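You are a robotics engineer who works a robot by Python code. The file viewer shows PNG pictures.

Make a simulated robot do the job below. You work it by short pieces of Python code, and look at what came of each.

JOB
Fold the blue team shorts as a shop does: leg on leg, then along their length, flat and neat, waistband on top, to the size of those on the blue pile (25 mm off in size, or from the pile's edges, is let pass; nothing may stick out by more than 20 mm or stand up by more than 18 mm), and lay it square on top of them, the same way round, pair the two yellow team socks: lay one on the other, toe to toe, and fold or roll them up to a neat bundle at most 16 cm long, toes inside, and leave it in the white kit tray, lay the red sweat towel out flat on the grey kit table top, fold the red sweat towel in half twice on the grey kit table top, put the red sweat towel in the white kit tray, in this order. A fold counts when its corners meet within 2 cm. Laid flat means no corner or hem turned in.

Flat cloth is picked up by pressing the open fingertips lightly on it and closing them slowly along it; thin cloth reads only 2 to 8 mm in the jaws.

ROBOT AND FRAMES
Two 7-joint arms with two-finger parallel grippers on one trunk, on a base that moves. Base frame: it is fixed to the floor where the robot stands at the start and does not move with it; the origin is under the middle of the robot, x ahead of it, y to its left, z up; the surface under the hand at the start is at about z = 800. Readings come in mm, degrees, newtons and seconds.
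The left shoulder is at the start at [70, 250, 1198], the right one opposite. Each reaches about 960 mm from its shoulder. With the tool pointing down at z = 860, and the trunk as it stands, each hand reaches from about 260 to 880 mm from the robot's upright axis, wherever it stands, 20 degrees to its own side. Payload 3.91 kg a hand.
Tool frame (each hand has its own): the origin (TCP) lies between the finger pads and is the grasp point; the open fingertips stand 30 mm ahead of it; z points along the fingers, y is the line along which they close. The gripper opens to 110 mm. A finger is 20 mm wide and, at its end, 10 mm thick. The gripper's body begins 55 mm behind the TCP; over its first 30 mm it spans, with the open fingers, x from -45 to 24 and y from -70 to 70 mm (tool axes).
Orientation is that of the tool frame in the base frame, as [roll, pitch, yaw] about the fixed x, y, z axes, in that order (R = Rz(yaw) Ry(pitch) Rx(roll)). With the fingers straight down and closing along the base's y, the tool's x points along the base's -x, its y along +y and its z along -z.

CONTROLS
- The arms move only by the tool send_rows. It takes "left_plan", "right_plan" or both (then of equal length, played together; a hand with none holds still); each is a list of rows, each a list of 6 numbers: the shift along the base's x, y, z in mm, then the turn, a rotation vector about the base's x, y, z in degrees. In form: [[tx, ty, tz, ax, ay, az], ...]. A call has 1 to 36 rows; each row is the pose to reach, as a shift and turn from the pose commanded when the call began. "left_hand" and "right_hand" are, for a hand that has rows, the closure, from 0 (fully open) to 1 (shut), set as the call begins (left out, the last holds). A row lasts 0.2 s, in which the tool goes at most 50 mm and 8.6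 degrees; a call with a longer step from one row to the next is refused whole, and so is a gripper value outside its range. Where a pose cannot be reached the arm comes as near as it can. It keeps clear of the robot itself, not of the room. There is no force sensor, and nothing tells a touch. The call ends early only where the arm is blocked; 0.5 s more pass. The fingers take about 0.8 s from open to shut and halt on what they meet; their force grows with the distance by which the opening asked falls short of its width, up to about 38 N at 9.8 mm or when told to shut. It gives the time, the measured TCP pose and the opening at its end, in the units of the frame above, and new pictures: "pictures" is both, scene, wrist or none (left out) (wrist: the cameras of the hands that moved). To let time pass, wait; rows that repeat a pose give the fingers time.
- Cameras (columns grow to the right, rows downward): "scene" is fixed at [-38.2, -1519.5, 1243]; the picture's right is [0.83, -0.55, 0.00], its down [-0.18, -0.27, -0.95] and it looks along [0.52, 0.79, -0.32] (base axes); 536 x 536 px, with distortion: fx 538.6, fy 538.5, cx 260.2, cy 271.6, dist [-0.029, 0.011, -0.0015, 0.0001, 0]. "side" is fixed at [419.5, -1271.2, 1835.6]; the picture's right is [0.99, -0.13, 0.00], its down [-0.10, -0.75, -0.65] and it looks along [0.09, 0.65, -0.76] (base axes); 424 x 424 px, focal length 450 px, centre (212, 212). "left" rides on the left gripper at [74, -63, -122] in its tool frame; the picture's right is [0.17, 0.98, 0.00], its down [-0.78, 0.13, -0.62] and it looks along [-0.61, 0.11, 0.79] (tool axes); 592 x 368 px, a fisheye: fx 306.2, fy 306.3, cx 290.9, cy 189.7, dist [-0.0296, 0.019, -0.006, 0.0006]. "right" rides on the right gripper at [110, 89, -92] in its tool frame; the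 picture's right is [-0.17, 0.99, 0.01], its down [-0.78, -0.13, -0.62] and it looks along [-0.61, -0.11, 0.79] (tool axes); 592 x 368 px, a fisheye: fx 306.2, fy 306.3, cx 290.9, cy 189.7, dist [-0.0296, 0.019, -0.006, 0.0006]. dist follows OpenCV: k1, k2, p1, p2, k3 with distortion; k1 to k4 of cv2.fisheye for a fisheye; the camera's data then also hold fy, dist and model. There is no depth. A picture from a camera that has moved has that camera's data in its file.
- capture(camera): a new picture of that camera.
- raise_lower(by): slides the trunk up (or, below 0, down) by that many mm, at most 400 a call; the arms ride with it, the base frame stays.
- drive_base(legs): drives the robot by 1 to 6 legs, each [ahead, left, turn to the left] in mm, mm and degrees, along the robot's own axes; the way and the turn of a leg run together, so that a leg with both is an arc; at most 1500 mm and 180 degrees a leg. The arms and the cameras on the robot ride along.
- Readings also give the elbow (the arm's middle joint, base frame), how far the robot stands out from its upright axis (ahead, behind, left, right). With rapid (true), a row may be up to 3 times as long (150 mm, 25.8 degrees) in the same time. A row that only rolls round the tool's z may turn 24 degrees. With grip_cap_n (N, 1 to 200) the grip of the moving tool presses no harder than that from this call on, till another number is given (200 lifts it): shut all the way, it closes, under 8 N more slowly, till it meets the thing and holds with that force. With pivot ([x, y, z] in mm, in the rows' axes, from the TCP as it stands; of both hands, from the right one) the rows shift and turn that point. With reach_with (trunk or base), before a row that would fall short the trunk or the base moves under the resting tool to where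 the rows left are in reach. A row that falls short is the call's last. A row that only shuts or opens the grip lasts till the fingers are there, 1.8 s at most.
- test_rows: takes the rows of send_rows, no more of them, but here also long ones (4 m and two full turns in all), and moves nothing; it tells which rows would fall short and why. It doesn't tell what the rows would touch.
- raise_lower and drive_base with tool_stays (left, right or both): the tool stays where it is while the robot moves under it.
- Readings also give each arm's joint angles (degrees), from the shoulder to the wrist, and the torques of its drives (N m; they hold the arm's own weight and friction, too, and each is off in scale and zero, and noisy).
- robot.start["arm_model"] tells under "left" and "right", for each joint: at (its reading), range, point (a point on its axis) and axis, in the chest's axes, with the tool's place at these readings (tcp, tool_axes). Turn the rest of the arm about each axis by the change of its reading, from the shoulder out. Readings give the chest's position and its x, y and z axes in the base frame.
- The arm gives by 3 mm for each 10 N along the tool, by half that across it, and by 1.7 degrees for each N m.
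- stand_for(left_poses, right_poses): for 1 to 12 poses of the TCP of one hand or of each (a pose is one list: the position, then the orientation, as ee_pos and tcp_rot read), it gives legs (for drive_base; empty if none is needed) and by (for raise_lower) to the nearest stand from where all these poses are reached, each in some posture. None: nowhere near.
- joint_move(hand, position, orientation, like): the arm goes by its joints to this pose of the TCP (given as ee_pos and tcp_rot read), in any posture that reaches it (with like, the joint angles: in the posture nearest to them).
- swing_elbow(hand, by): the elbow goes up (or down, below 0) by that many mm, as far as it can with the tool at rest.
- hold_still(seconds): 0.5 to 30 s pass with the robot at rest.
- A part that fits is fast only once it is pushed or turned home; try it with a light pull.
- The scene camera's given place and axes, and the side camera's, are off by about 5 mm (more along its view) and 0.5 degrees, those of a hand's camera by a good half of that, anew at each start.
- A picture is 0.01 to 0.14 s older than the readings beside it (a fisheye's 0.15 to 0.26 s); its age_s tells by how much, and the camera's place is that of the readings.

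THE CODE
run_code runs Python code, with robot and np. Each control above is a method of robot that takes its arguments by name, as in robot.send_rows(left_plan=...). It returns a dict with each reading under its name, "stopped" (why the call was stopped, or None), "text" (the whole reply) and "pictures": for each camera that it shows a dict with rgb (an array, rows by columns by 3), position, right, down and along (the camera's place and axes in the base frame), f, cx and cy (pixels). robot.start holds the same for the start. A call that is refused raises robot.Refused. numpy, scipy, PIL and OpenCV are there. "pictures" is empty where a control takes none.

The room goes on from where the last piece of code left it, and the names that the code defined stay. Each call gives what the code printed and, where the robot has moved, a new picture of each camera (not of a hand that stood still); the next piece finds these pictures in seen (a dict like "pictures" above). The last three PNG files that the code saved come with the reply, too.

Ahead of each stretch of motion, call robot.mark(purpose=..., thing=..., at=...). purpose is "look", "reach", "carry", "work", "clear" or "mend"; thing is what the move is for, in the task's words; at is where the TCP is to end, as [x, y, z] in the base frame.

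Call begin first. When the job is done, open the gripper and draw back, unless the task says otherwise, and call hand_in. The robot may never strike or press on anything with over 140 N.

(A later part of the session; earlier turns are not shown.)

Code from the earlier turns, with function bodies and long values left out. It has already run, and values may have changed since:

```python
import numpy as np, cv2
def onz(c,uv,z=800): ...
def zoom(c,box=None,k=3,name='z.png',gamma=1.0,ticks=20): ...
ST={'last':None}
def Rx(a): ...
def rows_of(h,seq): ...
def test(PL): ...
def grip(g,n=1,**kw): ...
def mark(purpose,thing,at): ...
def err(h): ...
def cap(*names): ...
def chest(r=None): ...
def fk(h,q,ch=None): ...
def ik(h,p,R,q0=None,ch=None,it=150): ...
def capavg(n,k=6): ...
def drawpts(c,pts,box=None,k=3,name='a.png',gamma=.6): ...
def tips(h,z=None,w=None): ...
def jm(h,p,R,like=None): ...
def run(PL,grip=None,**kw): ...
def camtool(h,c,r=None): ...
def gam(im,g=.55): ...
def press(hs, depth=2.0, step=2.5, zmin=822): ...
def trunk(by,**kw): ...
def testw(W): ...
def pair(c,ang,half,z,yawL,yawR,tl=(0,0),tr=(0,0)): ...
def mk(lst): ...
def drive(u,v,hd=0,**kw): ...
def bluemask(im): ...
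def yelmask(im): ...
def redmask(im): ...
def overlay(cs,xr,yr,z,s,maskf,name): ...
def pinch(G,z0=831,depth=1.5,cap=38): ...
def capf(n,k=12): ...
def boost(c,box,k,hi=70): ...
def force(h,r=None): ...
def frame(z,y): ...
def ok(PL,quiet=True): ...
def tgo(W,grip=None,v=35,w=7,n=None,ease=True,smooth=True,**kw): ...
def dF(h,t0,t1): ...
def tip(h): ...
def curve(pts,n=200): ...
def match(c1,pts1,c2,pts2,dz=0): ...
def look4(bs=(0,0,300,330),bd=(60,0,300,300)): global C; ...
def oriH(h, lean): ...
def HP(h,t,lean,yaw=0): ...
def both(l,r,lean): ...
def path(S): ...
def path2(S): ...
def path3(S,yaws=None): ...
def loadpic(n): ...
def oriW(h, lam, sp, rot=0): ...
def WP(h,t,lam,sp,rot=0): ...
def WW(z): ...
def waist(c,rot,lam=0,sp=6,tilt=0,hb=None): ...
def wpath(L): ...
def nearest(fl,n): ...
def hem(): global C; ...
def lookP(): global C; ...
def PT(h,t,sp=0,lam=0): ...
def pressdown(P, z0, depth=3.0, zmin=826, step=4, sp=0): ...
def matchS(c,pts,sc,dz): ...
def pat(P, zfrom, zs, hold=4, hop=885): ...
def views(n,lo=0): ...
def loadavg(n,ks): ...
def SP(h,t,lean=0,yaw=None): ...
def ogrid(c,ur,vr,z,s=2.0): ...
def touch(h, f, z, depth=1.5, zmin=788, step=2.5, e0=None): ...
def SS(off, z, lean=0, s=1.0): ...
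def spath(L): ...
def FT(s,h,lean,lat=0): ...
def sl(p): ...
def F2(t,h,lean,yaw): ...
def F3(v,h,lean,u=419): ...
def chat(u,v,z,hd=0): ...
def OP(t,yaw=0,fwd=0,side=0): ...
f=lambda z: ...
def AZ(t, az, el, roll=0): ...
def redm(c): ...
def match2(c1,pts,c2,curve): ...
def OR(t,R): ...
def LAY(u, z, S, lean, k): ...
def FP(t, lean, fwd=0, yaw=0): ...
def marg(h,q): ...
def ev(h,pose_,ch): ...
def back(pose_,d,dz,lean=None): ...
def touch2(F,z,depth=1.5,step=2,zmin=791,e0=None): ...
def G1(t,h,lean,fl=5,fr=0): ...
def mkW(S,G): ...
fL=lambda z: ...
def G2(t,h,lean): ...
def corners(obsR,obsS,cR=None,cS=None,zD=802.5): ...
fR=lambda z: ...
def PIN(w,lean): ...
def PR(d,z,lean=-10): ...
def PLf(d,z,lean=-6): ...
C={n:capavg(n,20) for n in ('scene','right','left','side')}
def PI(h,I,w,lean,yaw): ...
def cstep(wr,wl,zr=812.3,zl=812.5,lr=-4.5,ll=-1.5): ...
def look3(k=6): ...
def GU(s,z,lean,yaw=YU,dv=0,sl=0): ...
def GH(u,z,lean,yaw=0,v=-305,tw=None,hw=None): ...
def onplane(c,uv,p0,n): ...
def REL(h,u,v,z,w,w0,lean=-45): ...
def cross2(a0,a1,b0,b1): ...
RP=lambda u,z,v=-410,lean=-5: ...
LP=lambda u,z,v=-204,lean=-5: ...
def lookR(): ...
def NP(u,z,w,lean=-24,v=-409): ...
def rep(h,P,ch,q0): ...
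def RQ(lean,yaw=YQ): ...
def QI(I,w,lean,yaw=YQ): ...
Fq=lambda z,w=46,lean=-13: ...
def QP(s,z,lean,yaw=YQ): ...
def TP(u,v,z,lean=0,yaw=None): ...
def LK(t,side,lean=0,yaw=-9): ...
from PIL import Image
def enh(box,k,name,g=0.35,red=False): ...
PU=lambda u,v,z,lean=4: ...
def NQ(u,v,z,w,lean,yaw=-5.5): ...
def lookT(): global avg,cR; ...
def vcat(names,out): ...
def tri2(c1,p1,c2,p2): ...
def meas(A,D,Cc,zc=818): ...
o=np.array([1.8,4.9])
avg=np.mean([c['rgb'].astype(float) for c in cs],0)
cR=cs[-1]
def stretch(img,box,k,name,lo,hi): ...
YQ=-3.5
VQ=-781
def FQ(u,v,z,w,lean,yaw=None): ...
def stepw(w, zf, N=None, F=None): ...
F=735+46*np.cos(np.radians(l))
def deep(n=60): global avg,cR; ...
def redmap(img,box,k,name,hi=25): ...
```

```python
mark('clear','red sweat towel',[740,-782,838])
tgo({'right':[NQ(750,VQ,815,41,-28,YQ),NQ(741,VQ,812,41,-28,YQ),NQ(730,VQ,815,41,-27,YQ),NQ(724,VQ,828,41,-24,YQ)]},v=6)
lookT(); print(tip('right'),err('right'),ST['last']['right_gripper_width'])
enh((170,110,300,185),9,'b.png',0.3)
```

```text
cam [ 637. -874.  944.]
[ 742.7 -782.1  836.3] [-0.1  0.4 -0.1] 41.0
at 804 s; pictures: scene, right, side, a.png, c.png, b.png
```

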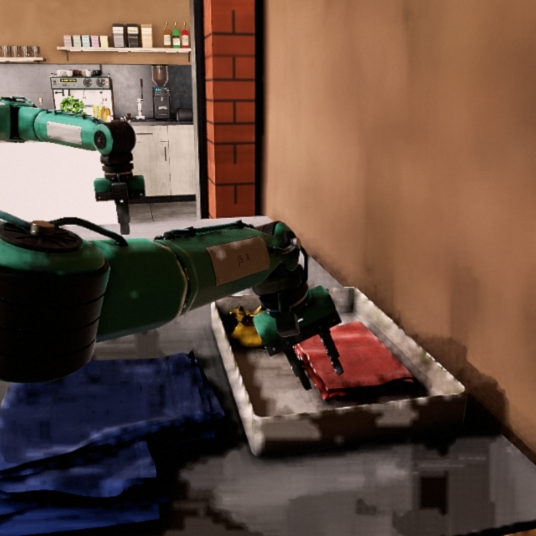

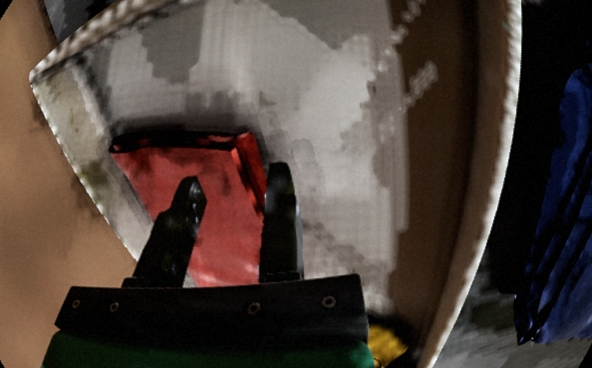

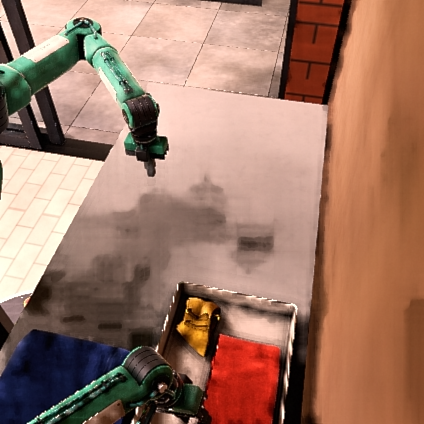

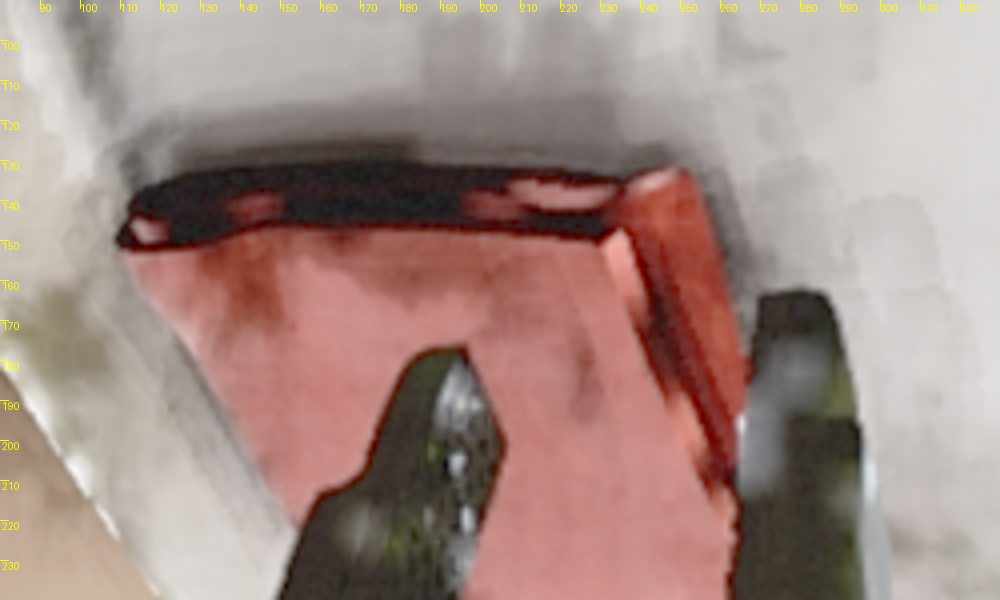

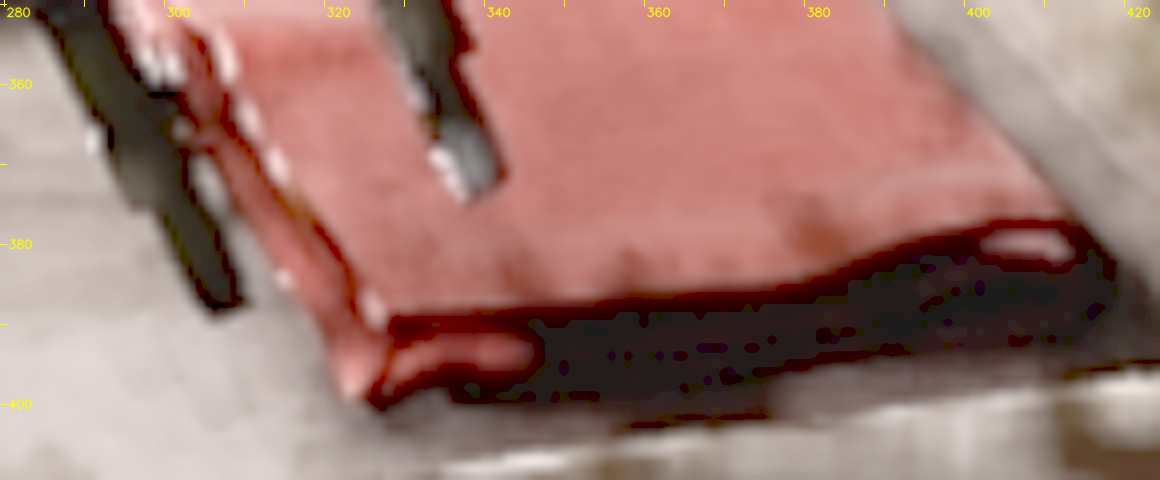

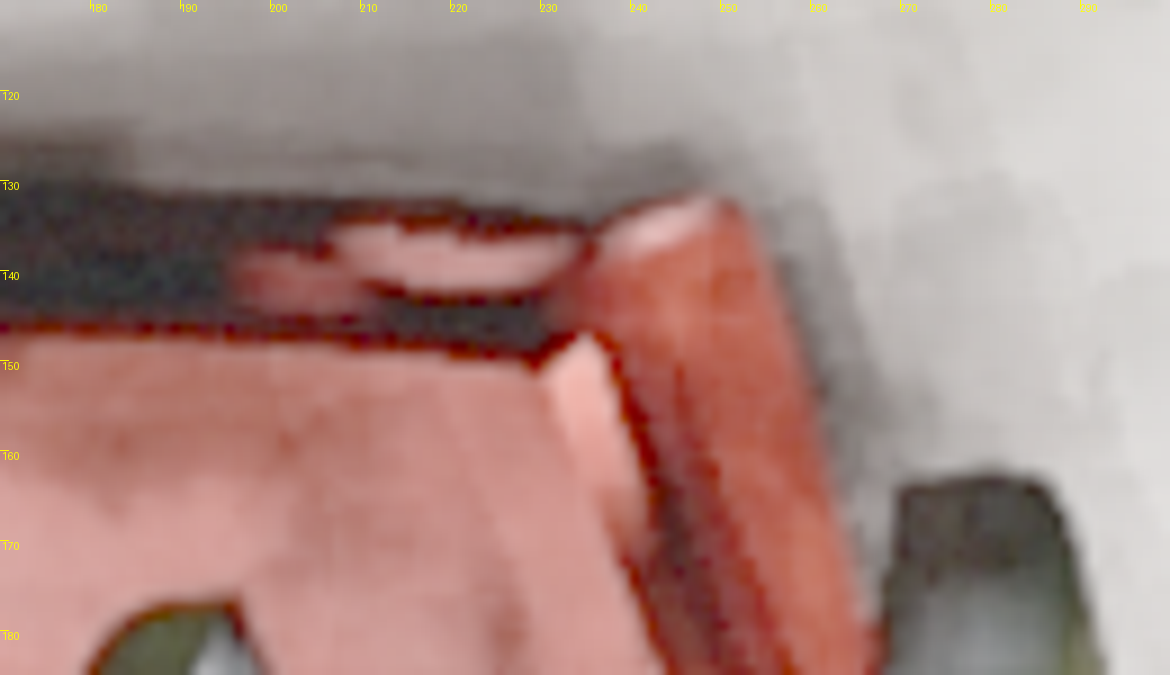

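```python
mark('clear','red sweat towel',[785,-775,868])
tgo({'right':[NQ(728,VQ,845,41,-18,YQ),LK([785,-778,866],35)]},v=20)
deep(50)
enh((205,35,315,115),11,'a.png',0.35)
zoom(C['scene'],(305,370,375,405),16,'c.png',0.35,5)
Image.fromarray((255*(avg/255)**0.5).clip(0,255).astype(np.uint8)).resize((1184,736),Image.BICUBIC).save('b.png')
```

```text
at 807 s; pictures: scene, right, side, a.png, c.png, b.png
```

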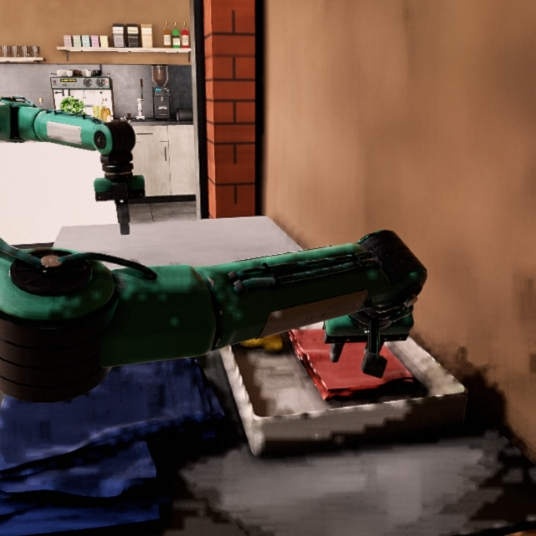

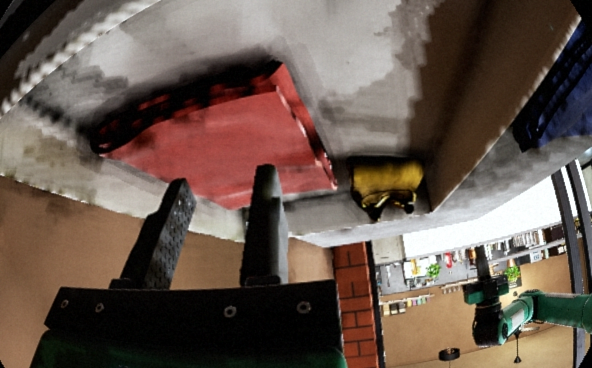

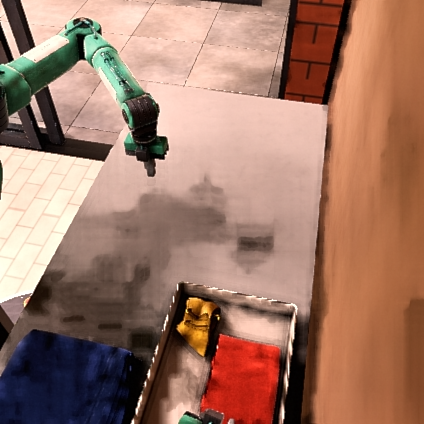

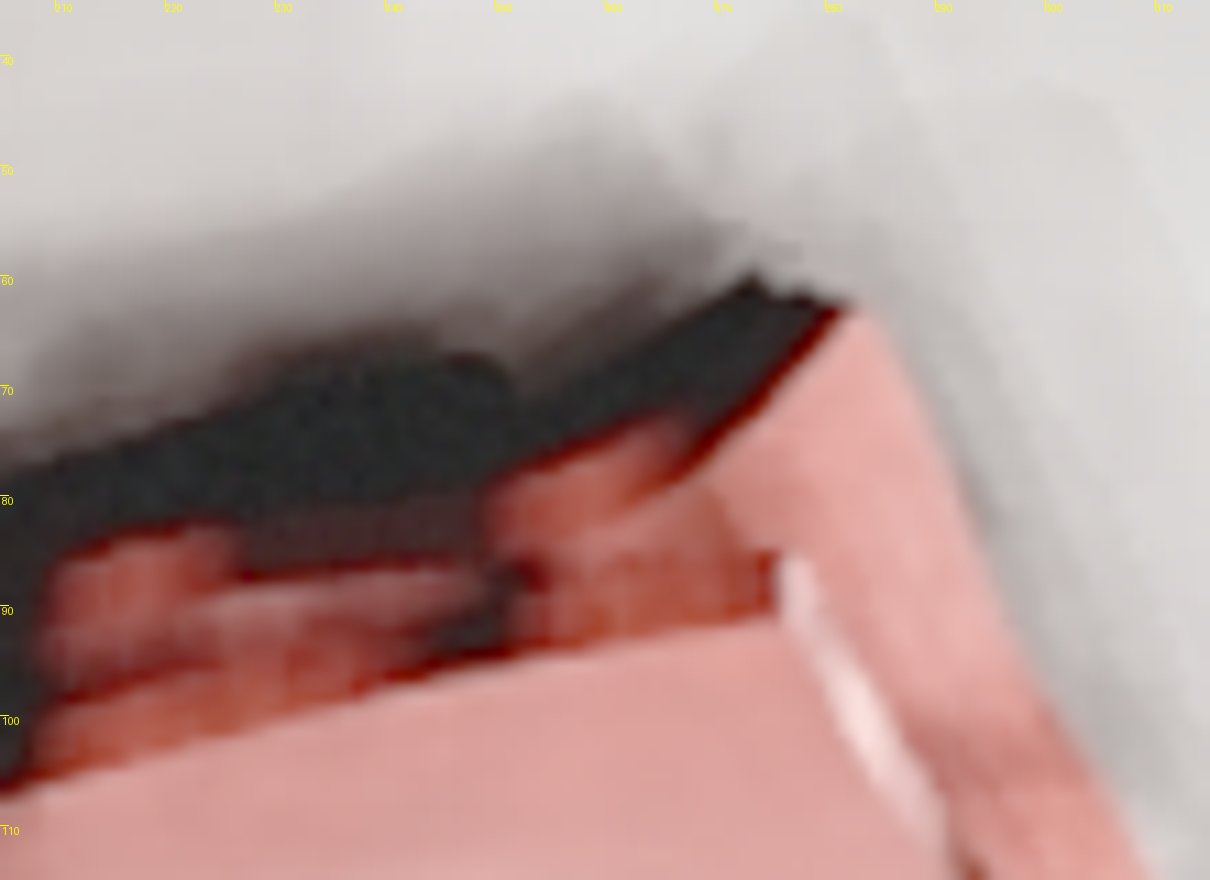

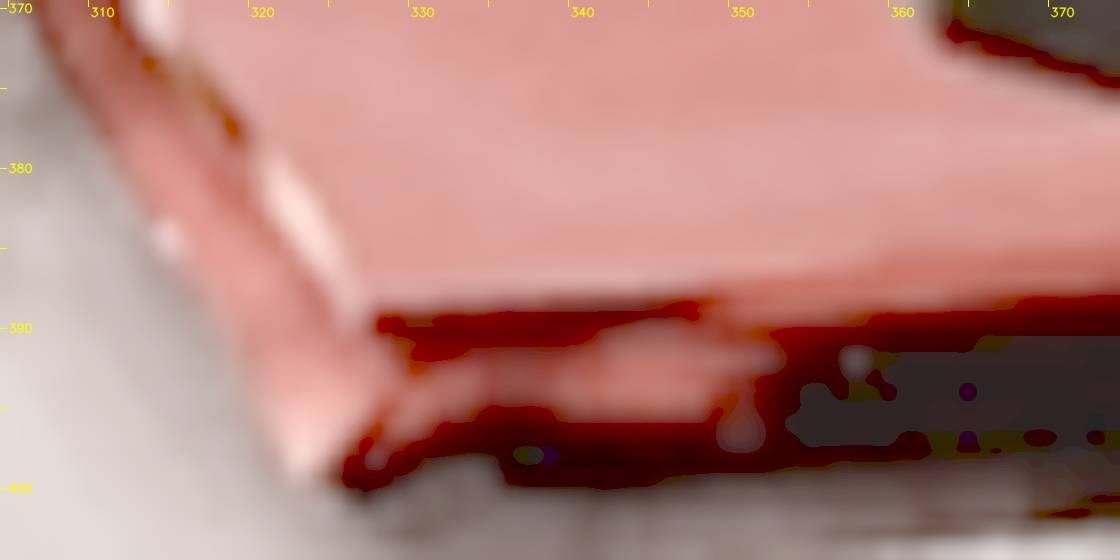

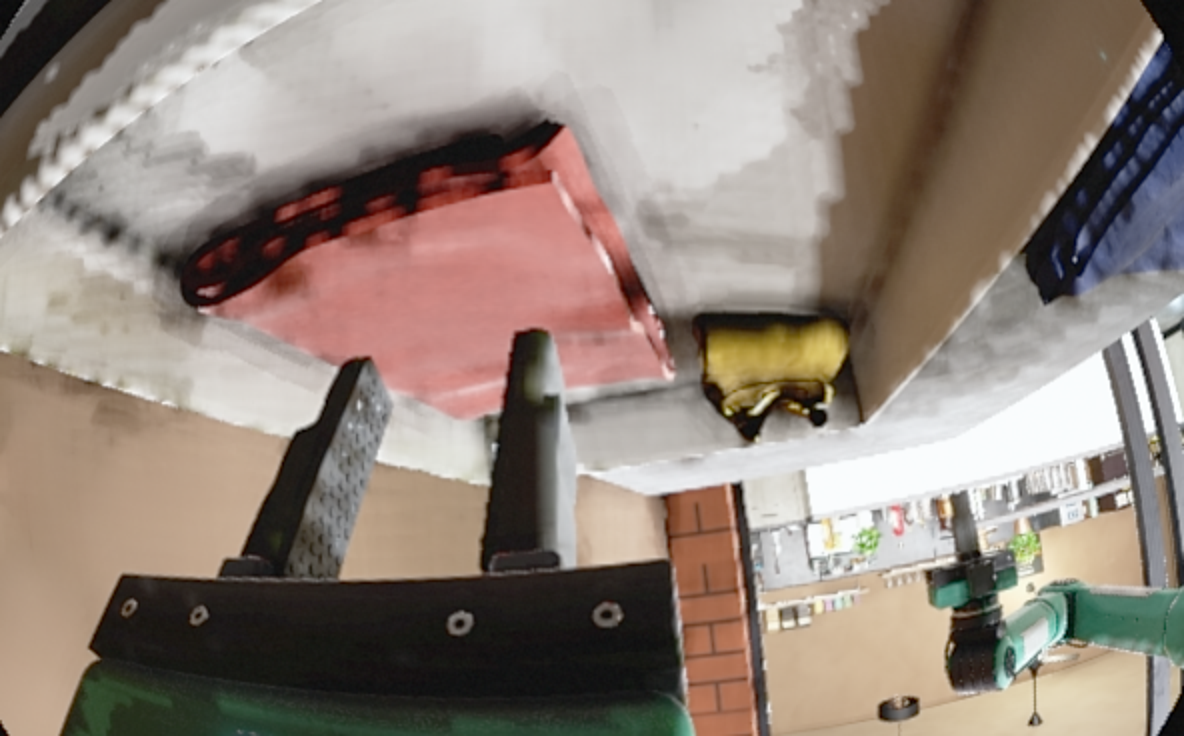

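```python
for n,a,b in (('A bot',(273,59.7),(327.5,400.7)),('B top',(282.5,62.5),(323.3,399.3)),('D bot',(249,67),(336.3,399.8)),('C top',(275,91),(327.3,388.5)),('C bot',(275.5,85),(328,391.3))):
    print(n,*tri2(cR,np.array(a),C['scene'],np.array(b)+o))
for n,a,z in (('A bot',(273,59.7),803.5),('B top',(282.5,62.5),809),('D bot',(249,67),803.5),('C top',(275,91),823),('C bot',(275.5,85),819)):
    print(n,onz(cR,a,z).round(1))
enh((290,130,360,205),13,'a.png',0.4)
enh((70,100,170,170),11,'b.png',0.35)
```

```text
A bot [ 739.6 -811.   814.4] [-0.1 -0.  -0.2 -0.1]
B top [ 736.  -805.3  813.2] [0.1 0.1 0.2 0.2]
D bot [ 754.3 -808.   811.7] [-0.1 -0.  -0.2 -0. ]
C top [ 742.9 -801.2  827.7] [0.1 0.1 0.2 0.2]
C bot [ 741.1 -805.8  827.3] [-0.2 -0.2 -0.6 -0.5]
A bot [[ 742.9 -799.1  803.5]]
B top [[ 737.2 -800.6  809. ]]
D bot [[ 757.8 -799.1  803.5]]
C top [[ 744.7 -795.   823. ]]
C bot [[ 744.1 -795.   819. ]]
at 807 s; pictures: a.png, b.png
```

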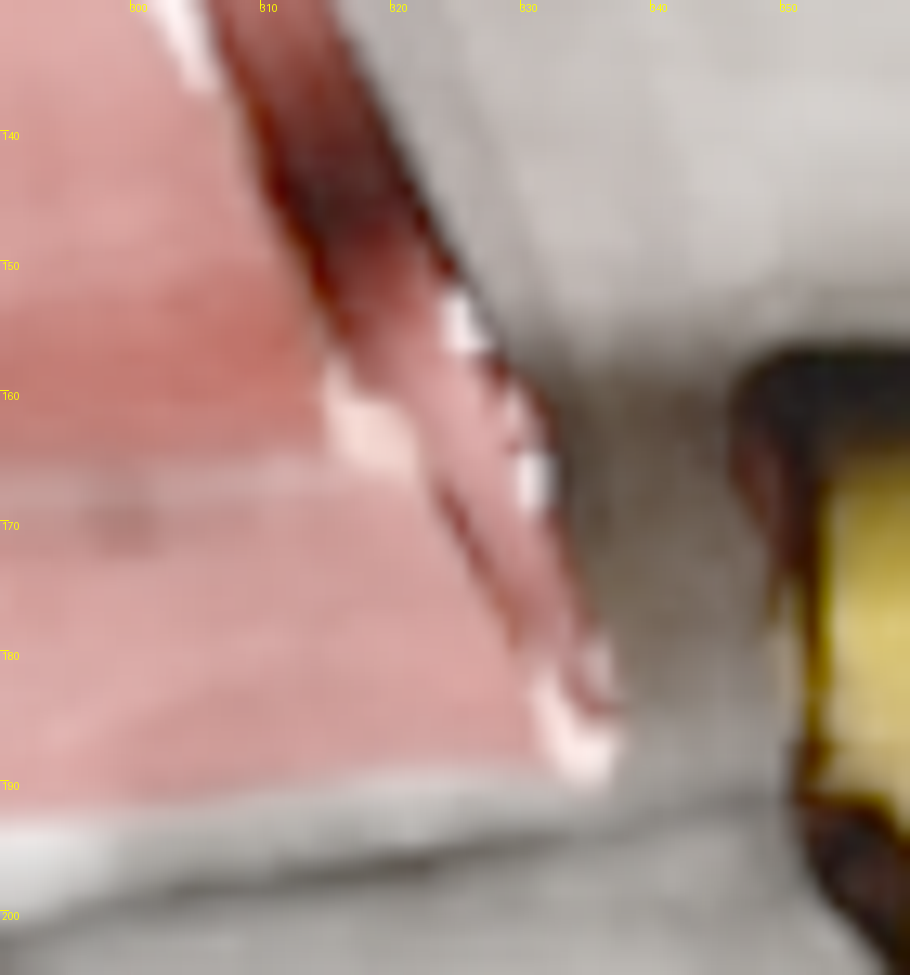

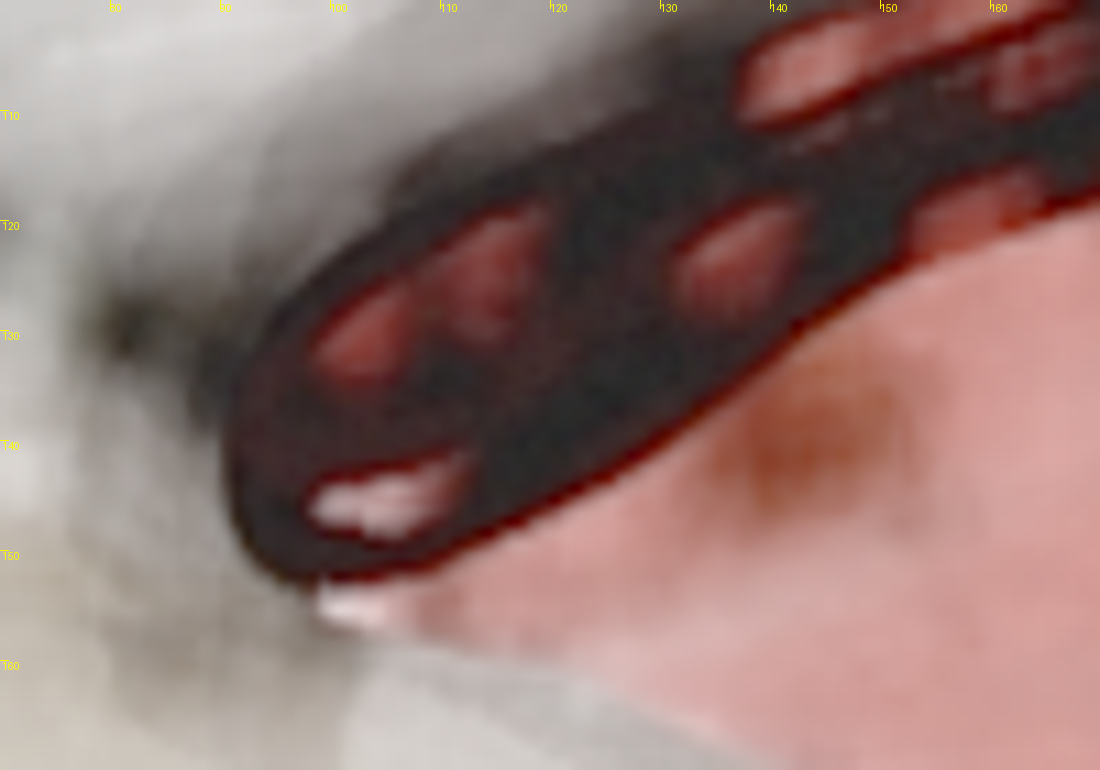

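```python
mark('mend','red sweat towel',[870,-789,827])
PH=lambda u,z,v=-789,lean=-12: SP('right',[u,v,z],lean,-3.5)
tgo({'right':[PH(860,850),PH(863,833)]},grip={'right':0},v=18)
lookT(); Image.open('c.png').save('d.png'); print(err('right'))
tgo({'right':[PH(863,826.5),PH(863,826.3),PH(870,826.5)]},v=3,smooth=False)
lookT(); print(err('right')); vcat(['d.png','c.png'],'c.png')
enh((200,80,470,230),4,'a.png',0.4)
```

```text
cam [ 781. -880.  960.]
[0.9 0.6 0.1]
cam [ 788. -879.  954.]
[ 0.2  1.1 -0.3]
at 810 s; pictures: scene, right, side, d.png, c.png, a.png
```

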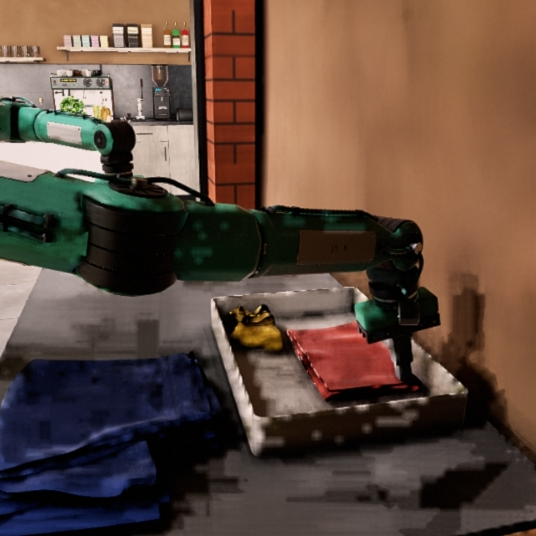

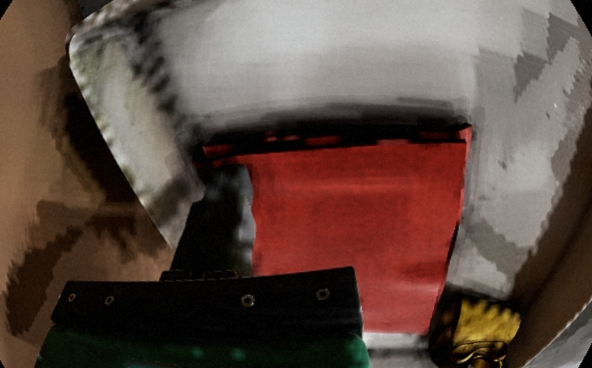

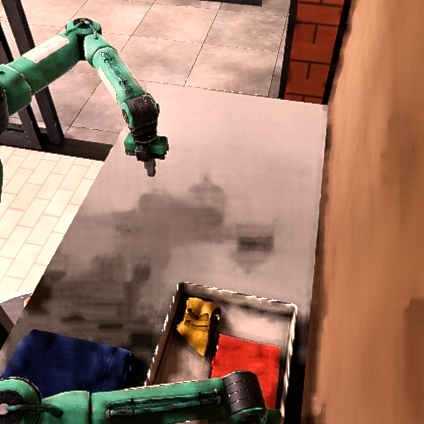

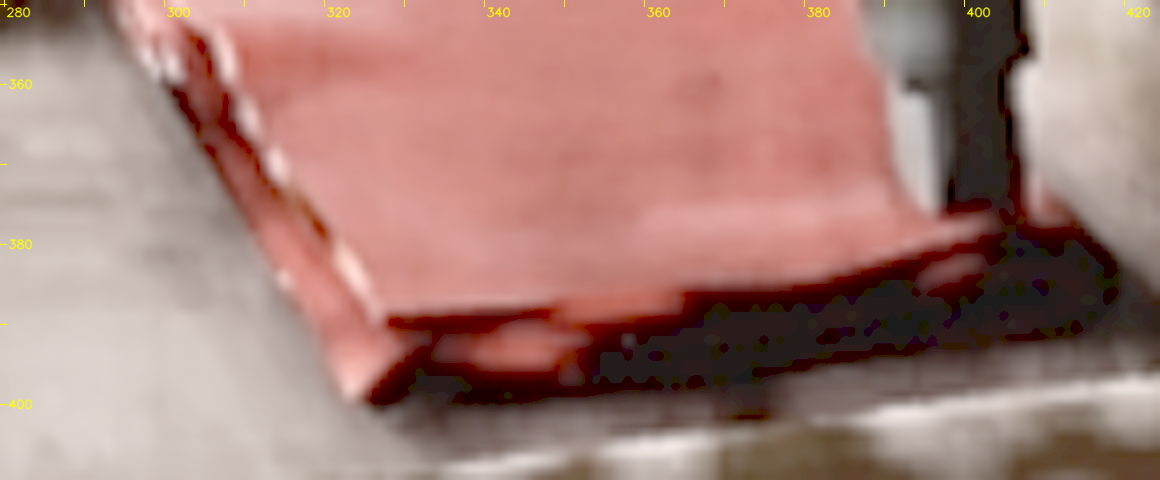

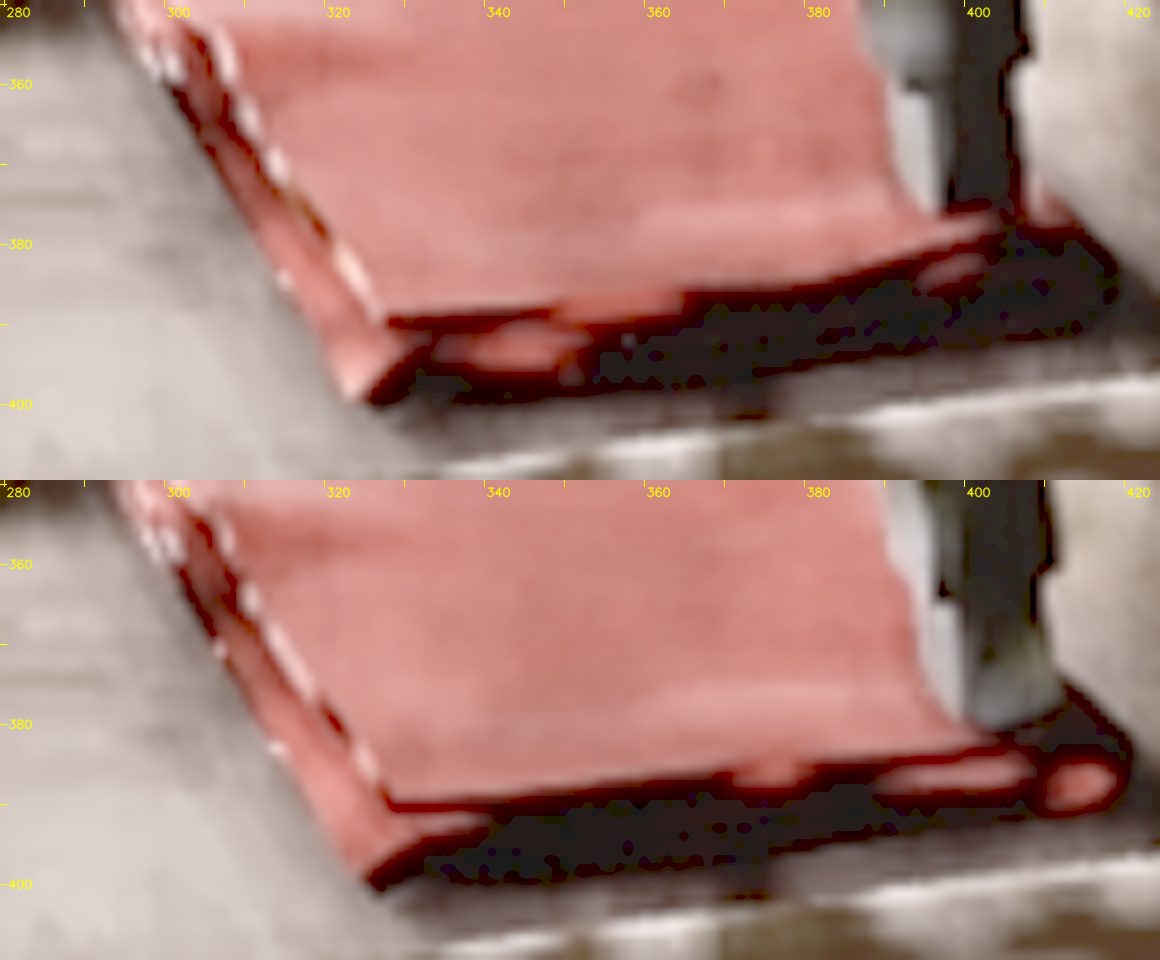

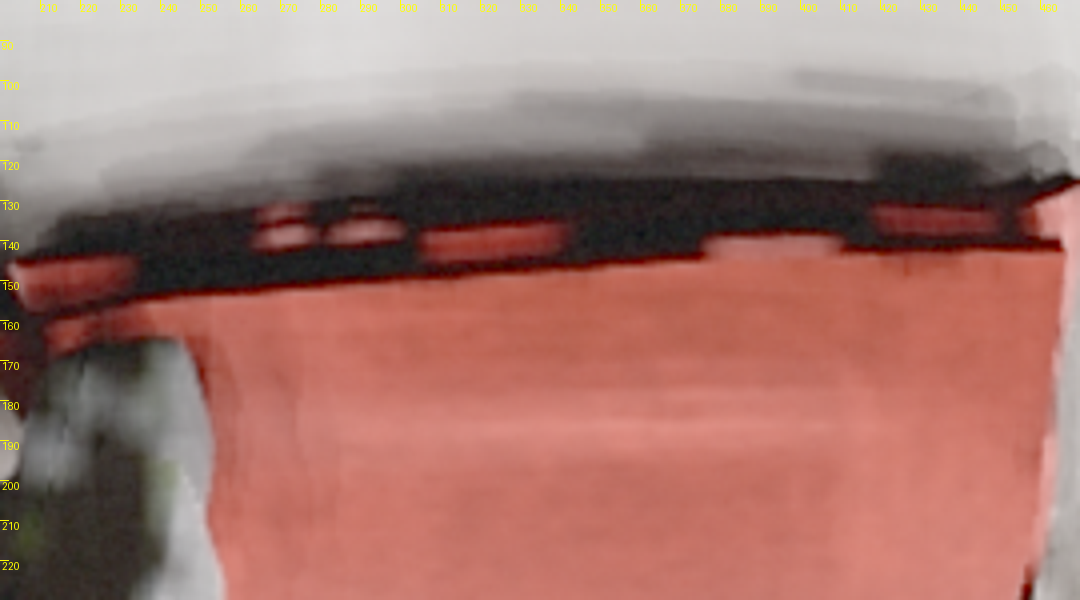

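```python
def corner(name='c.png'): zoom(C['scene'],(310,378,360,406),20,name,0.35,5)
deep(30); corner('d.png'); enh((425,105,485,160),14,'e.png',0.35); old=(avg.copy(),cR)
tgo({'right':[PH(876,826.2)]},v=2)
deep(30); corner('c.png'); enh((425,105,485,160),14,'a.png',0.35); vcat(['d.png','c.png'],'c.png'); vcat(['e.png','a.png'],'a.png')
zoom(C['scene'],(280,350,435,410),8,'b.png',0.4,10); print(err('right'))
```

```text
[0.6 0.3 0.1]
at 812 s; pictures: scene, right, side, c.png, a.png, b.png
```

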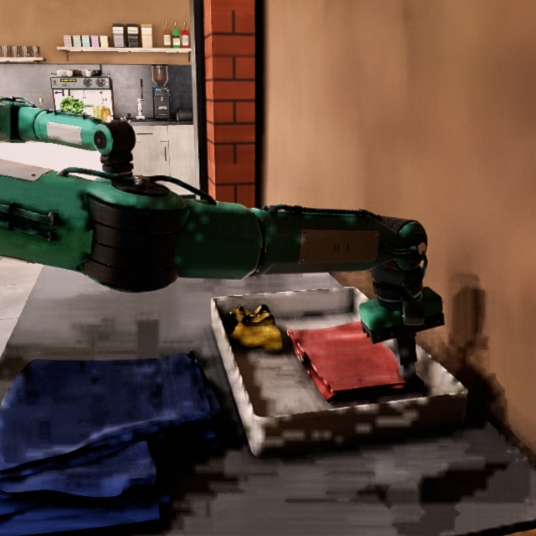

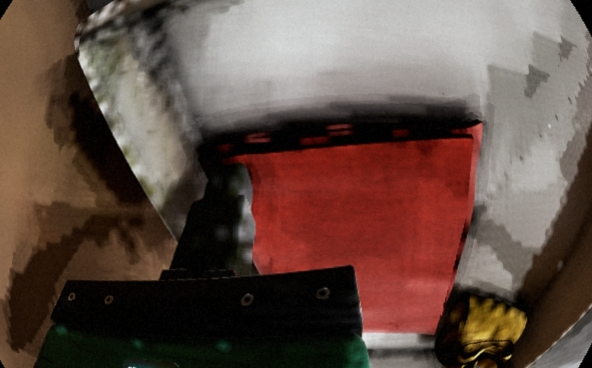

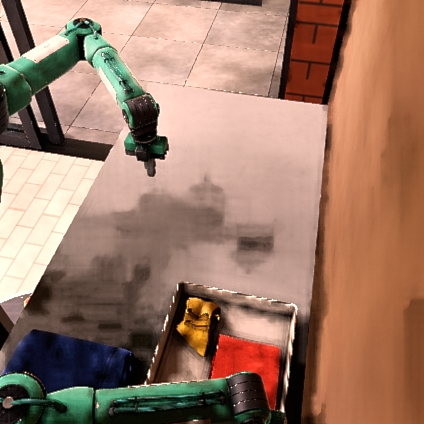

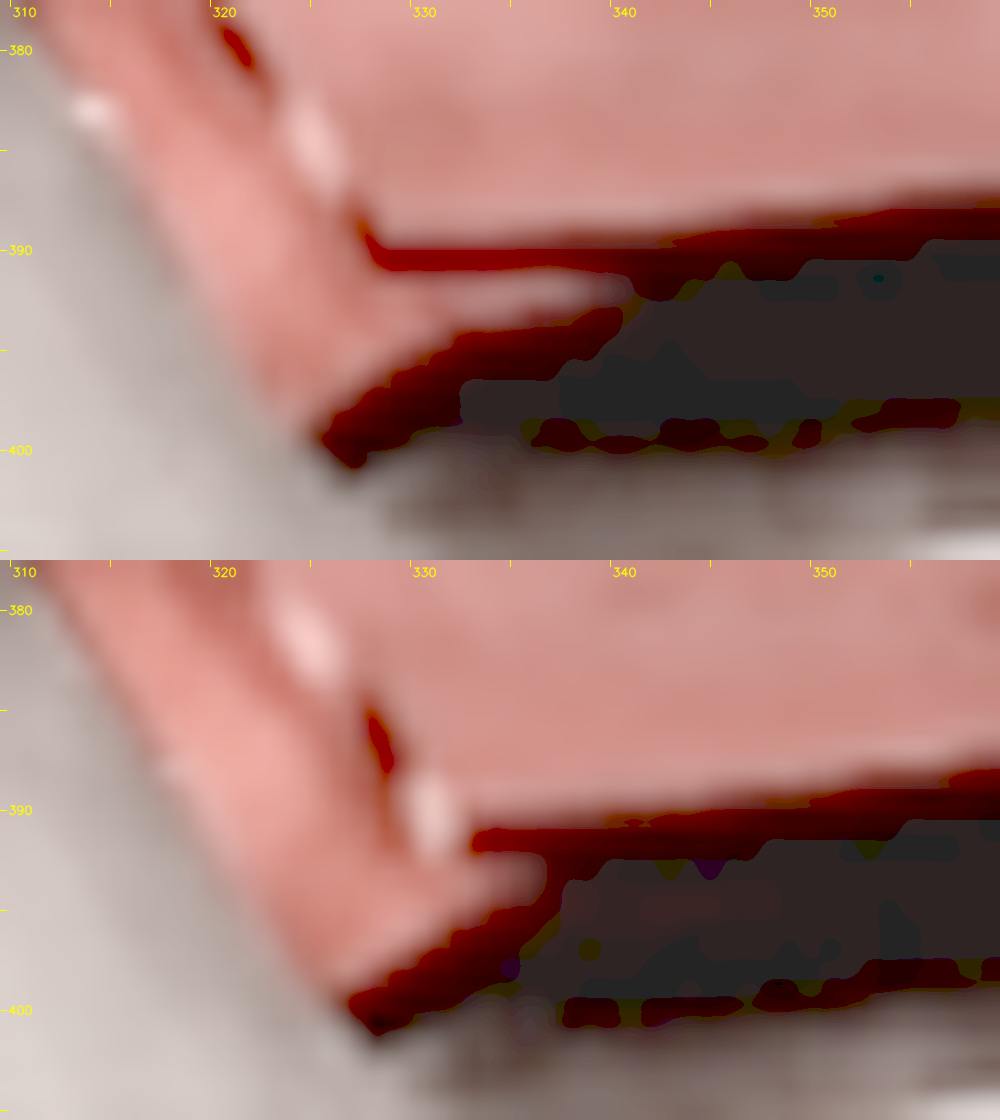

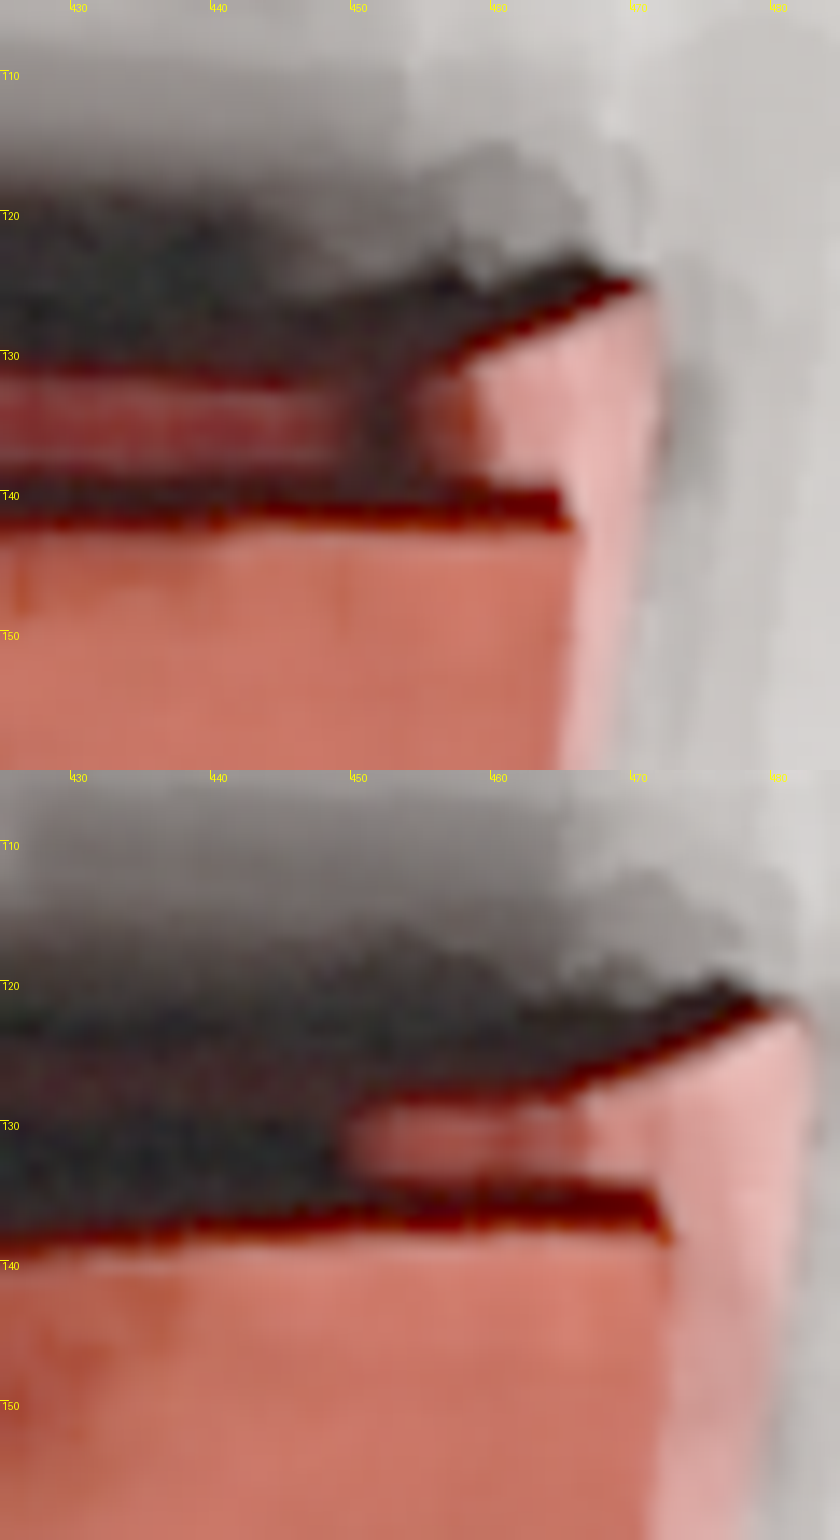

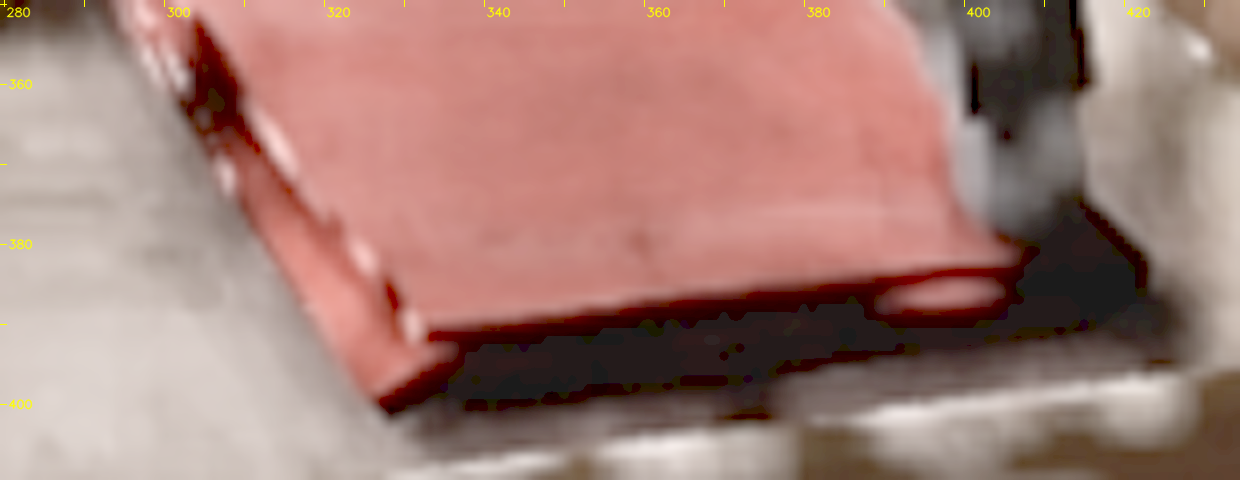

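```python
mark('clear','red sweat towel',[795,-778,866])
tgo({'right':[PH(875,838),PH(862,856),LK([795,-780,866],35)]},v=20)
deep(60)
enh((215,30,325,110),11,'a.png',0.35)
corner('c.png'); zoom(C['scene'],(280,350,435,410),8,'b.png',0.4,10)
```

```text
at 815 s; pictures: scene, right, side, a.png, c.png, b.png
```

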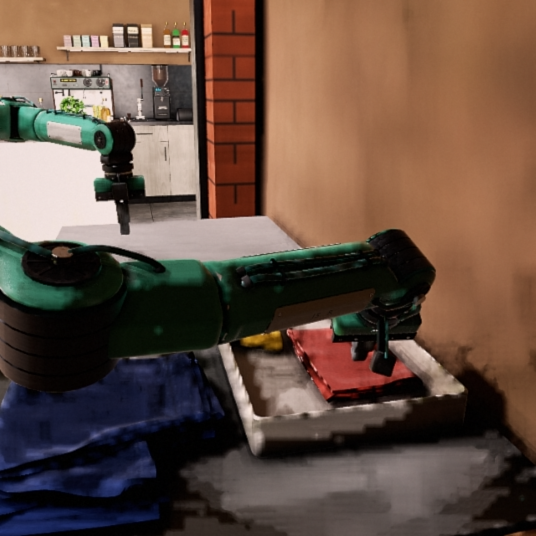

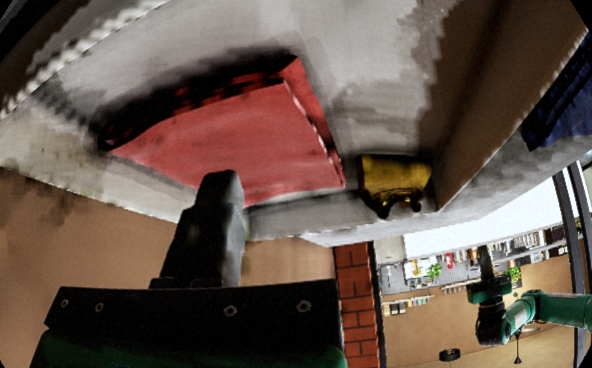

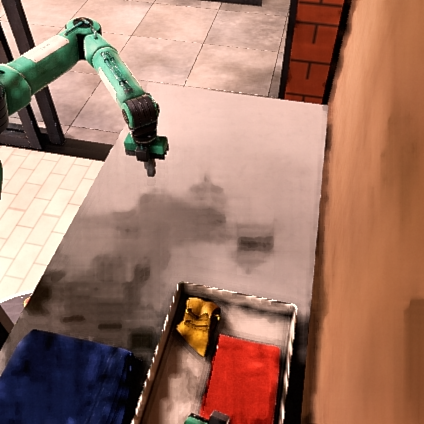

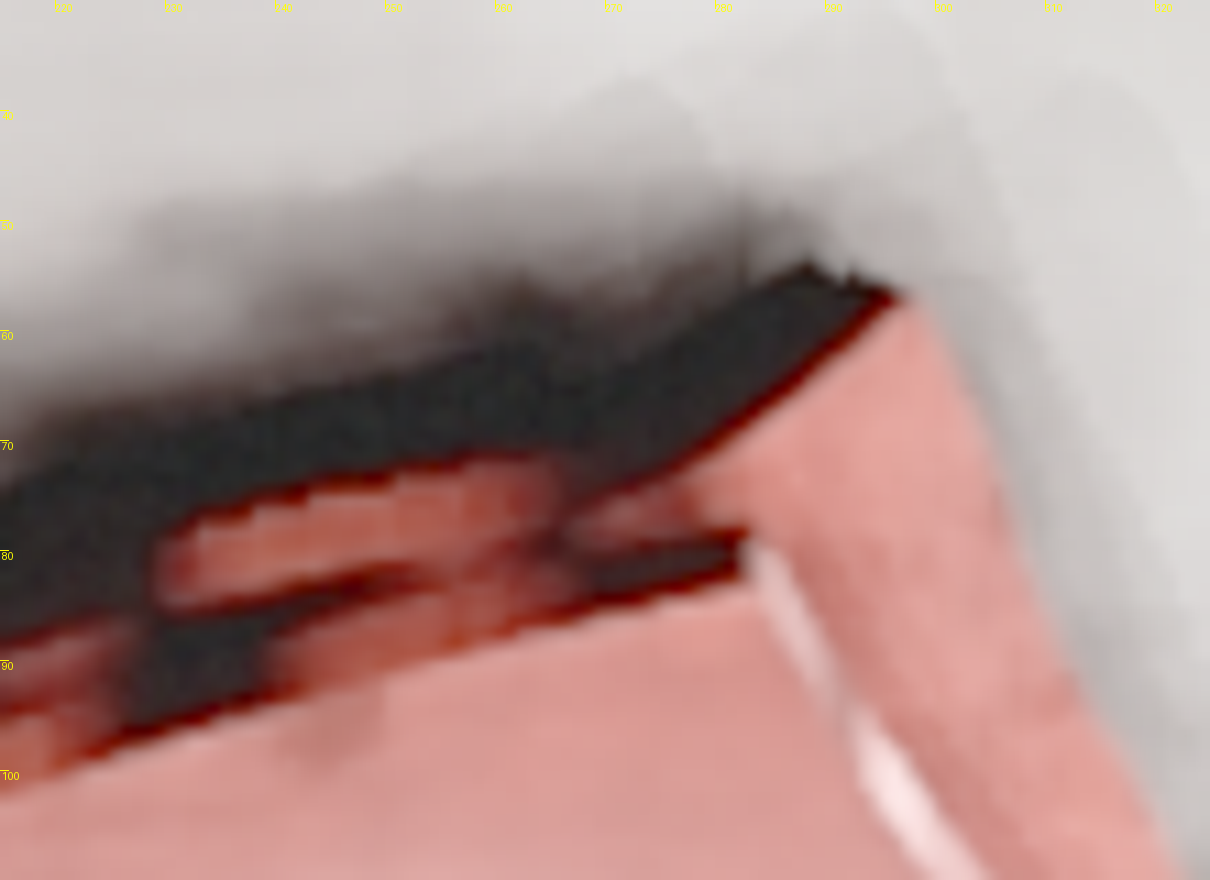

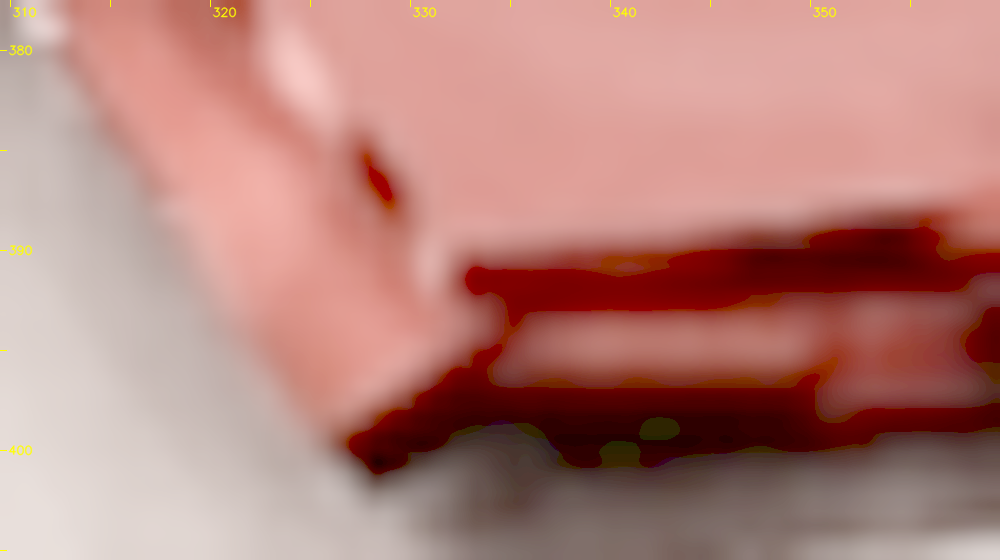

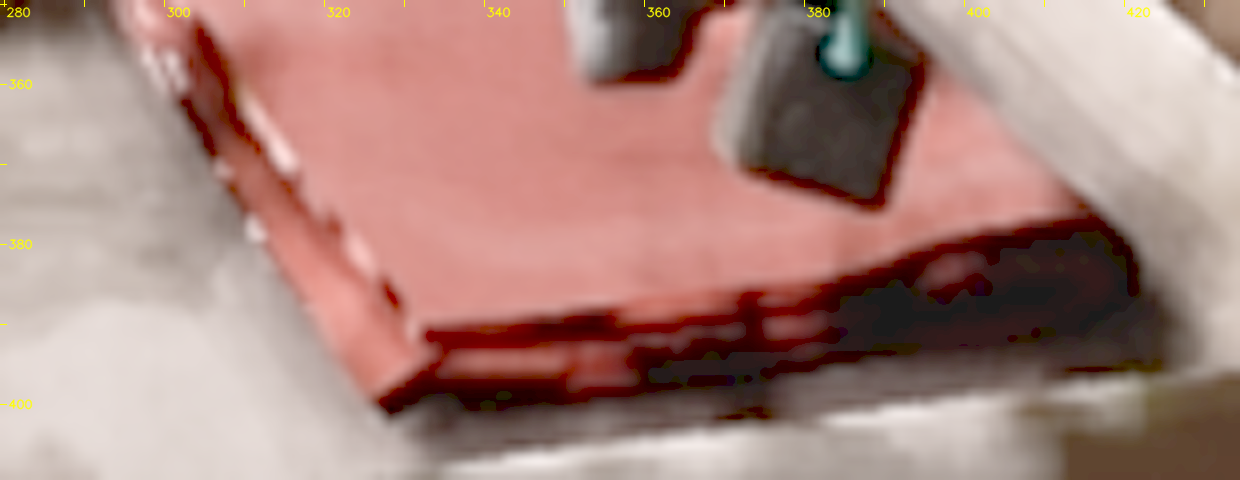

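```python
stretch(avg,(235,40,305,90),16,'a.png',2,30)
def P_(p,z): return onz(cR,p,z)[0]
A_=(P_((287.5,53.5),803.5)+P_((292,54.5),807))/2; B_=(P_((292,54.5),807)+P_((297,56.5),810.5))/2
D_=P_((262.5,60.5),803.5)+[0,0,2.2]; C_=(P_((283,78),817)+P_((282.5,83),821))/2
V=dict(A=A_,B=B_,C=C_,D=D_); print({k:v.round(1) for k,v in V.items()})
import itertools
for a,b in itertools.combinations('ABCD',2): d=V[a]-V[b]; print(a,b,round(np.hypot(*d[:2]),1),round(np.linalg.norm(d),1))
```

```text
{'A': array([ 743.1, -802.7,  805.2]), 'B': array([ 740.2, -804.2,  808.8]), 'C': array([ 750. , -797.9,  819. ]), 'D': array([ 759.5, -801.8,  805.7])}
A B 3.2 4.7
A C 8.4 16.1
A D 16.4 16.5
B C 11.6 15.5
B D 19.4 19.6
C D 10.3 16.8
at 815 s; pictures: a.png
```

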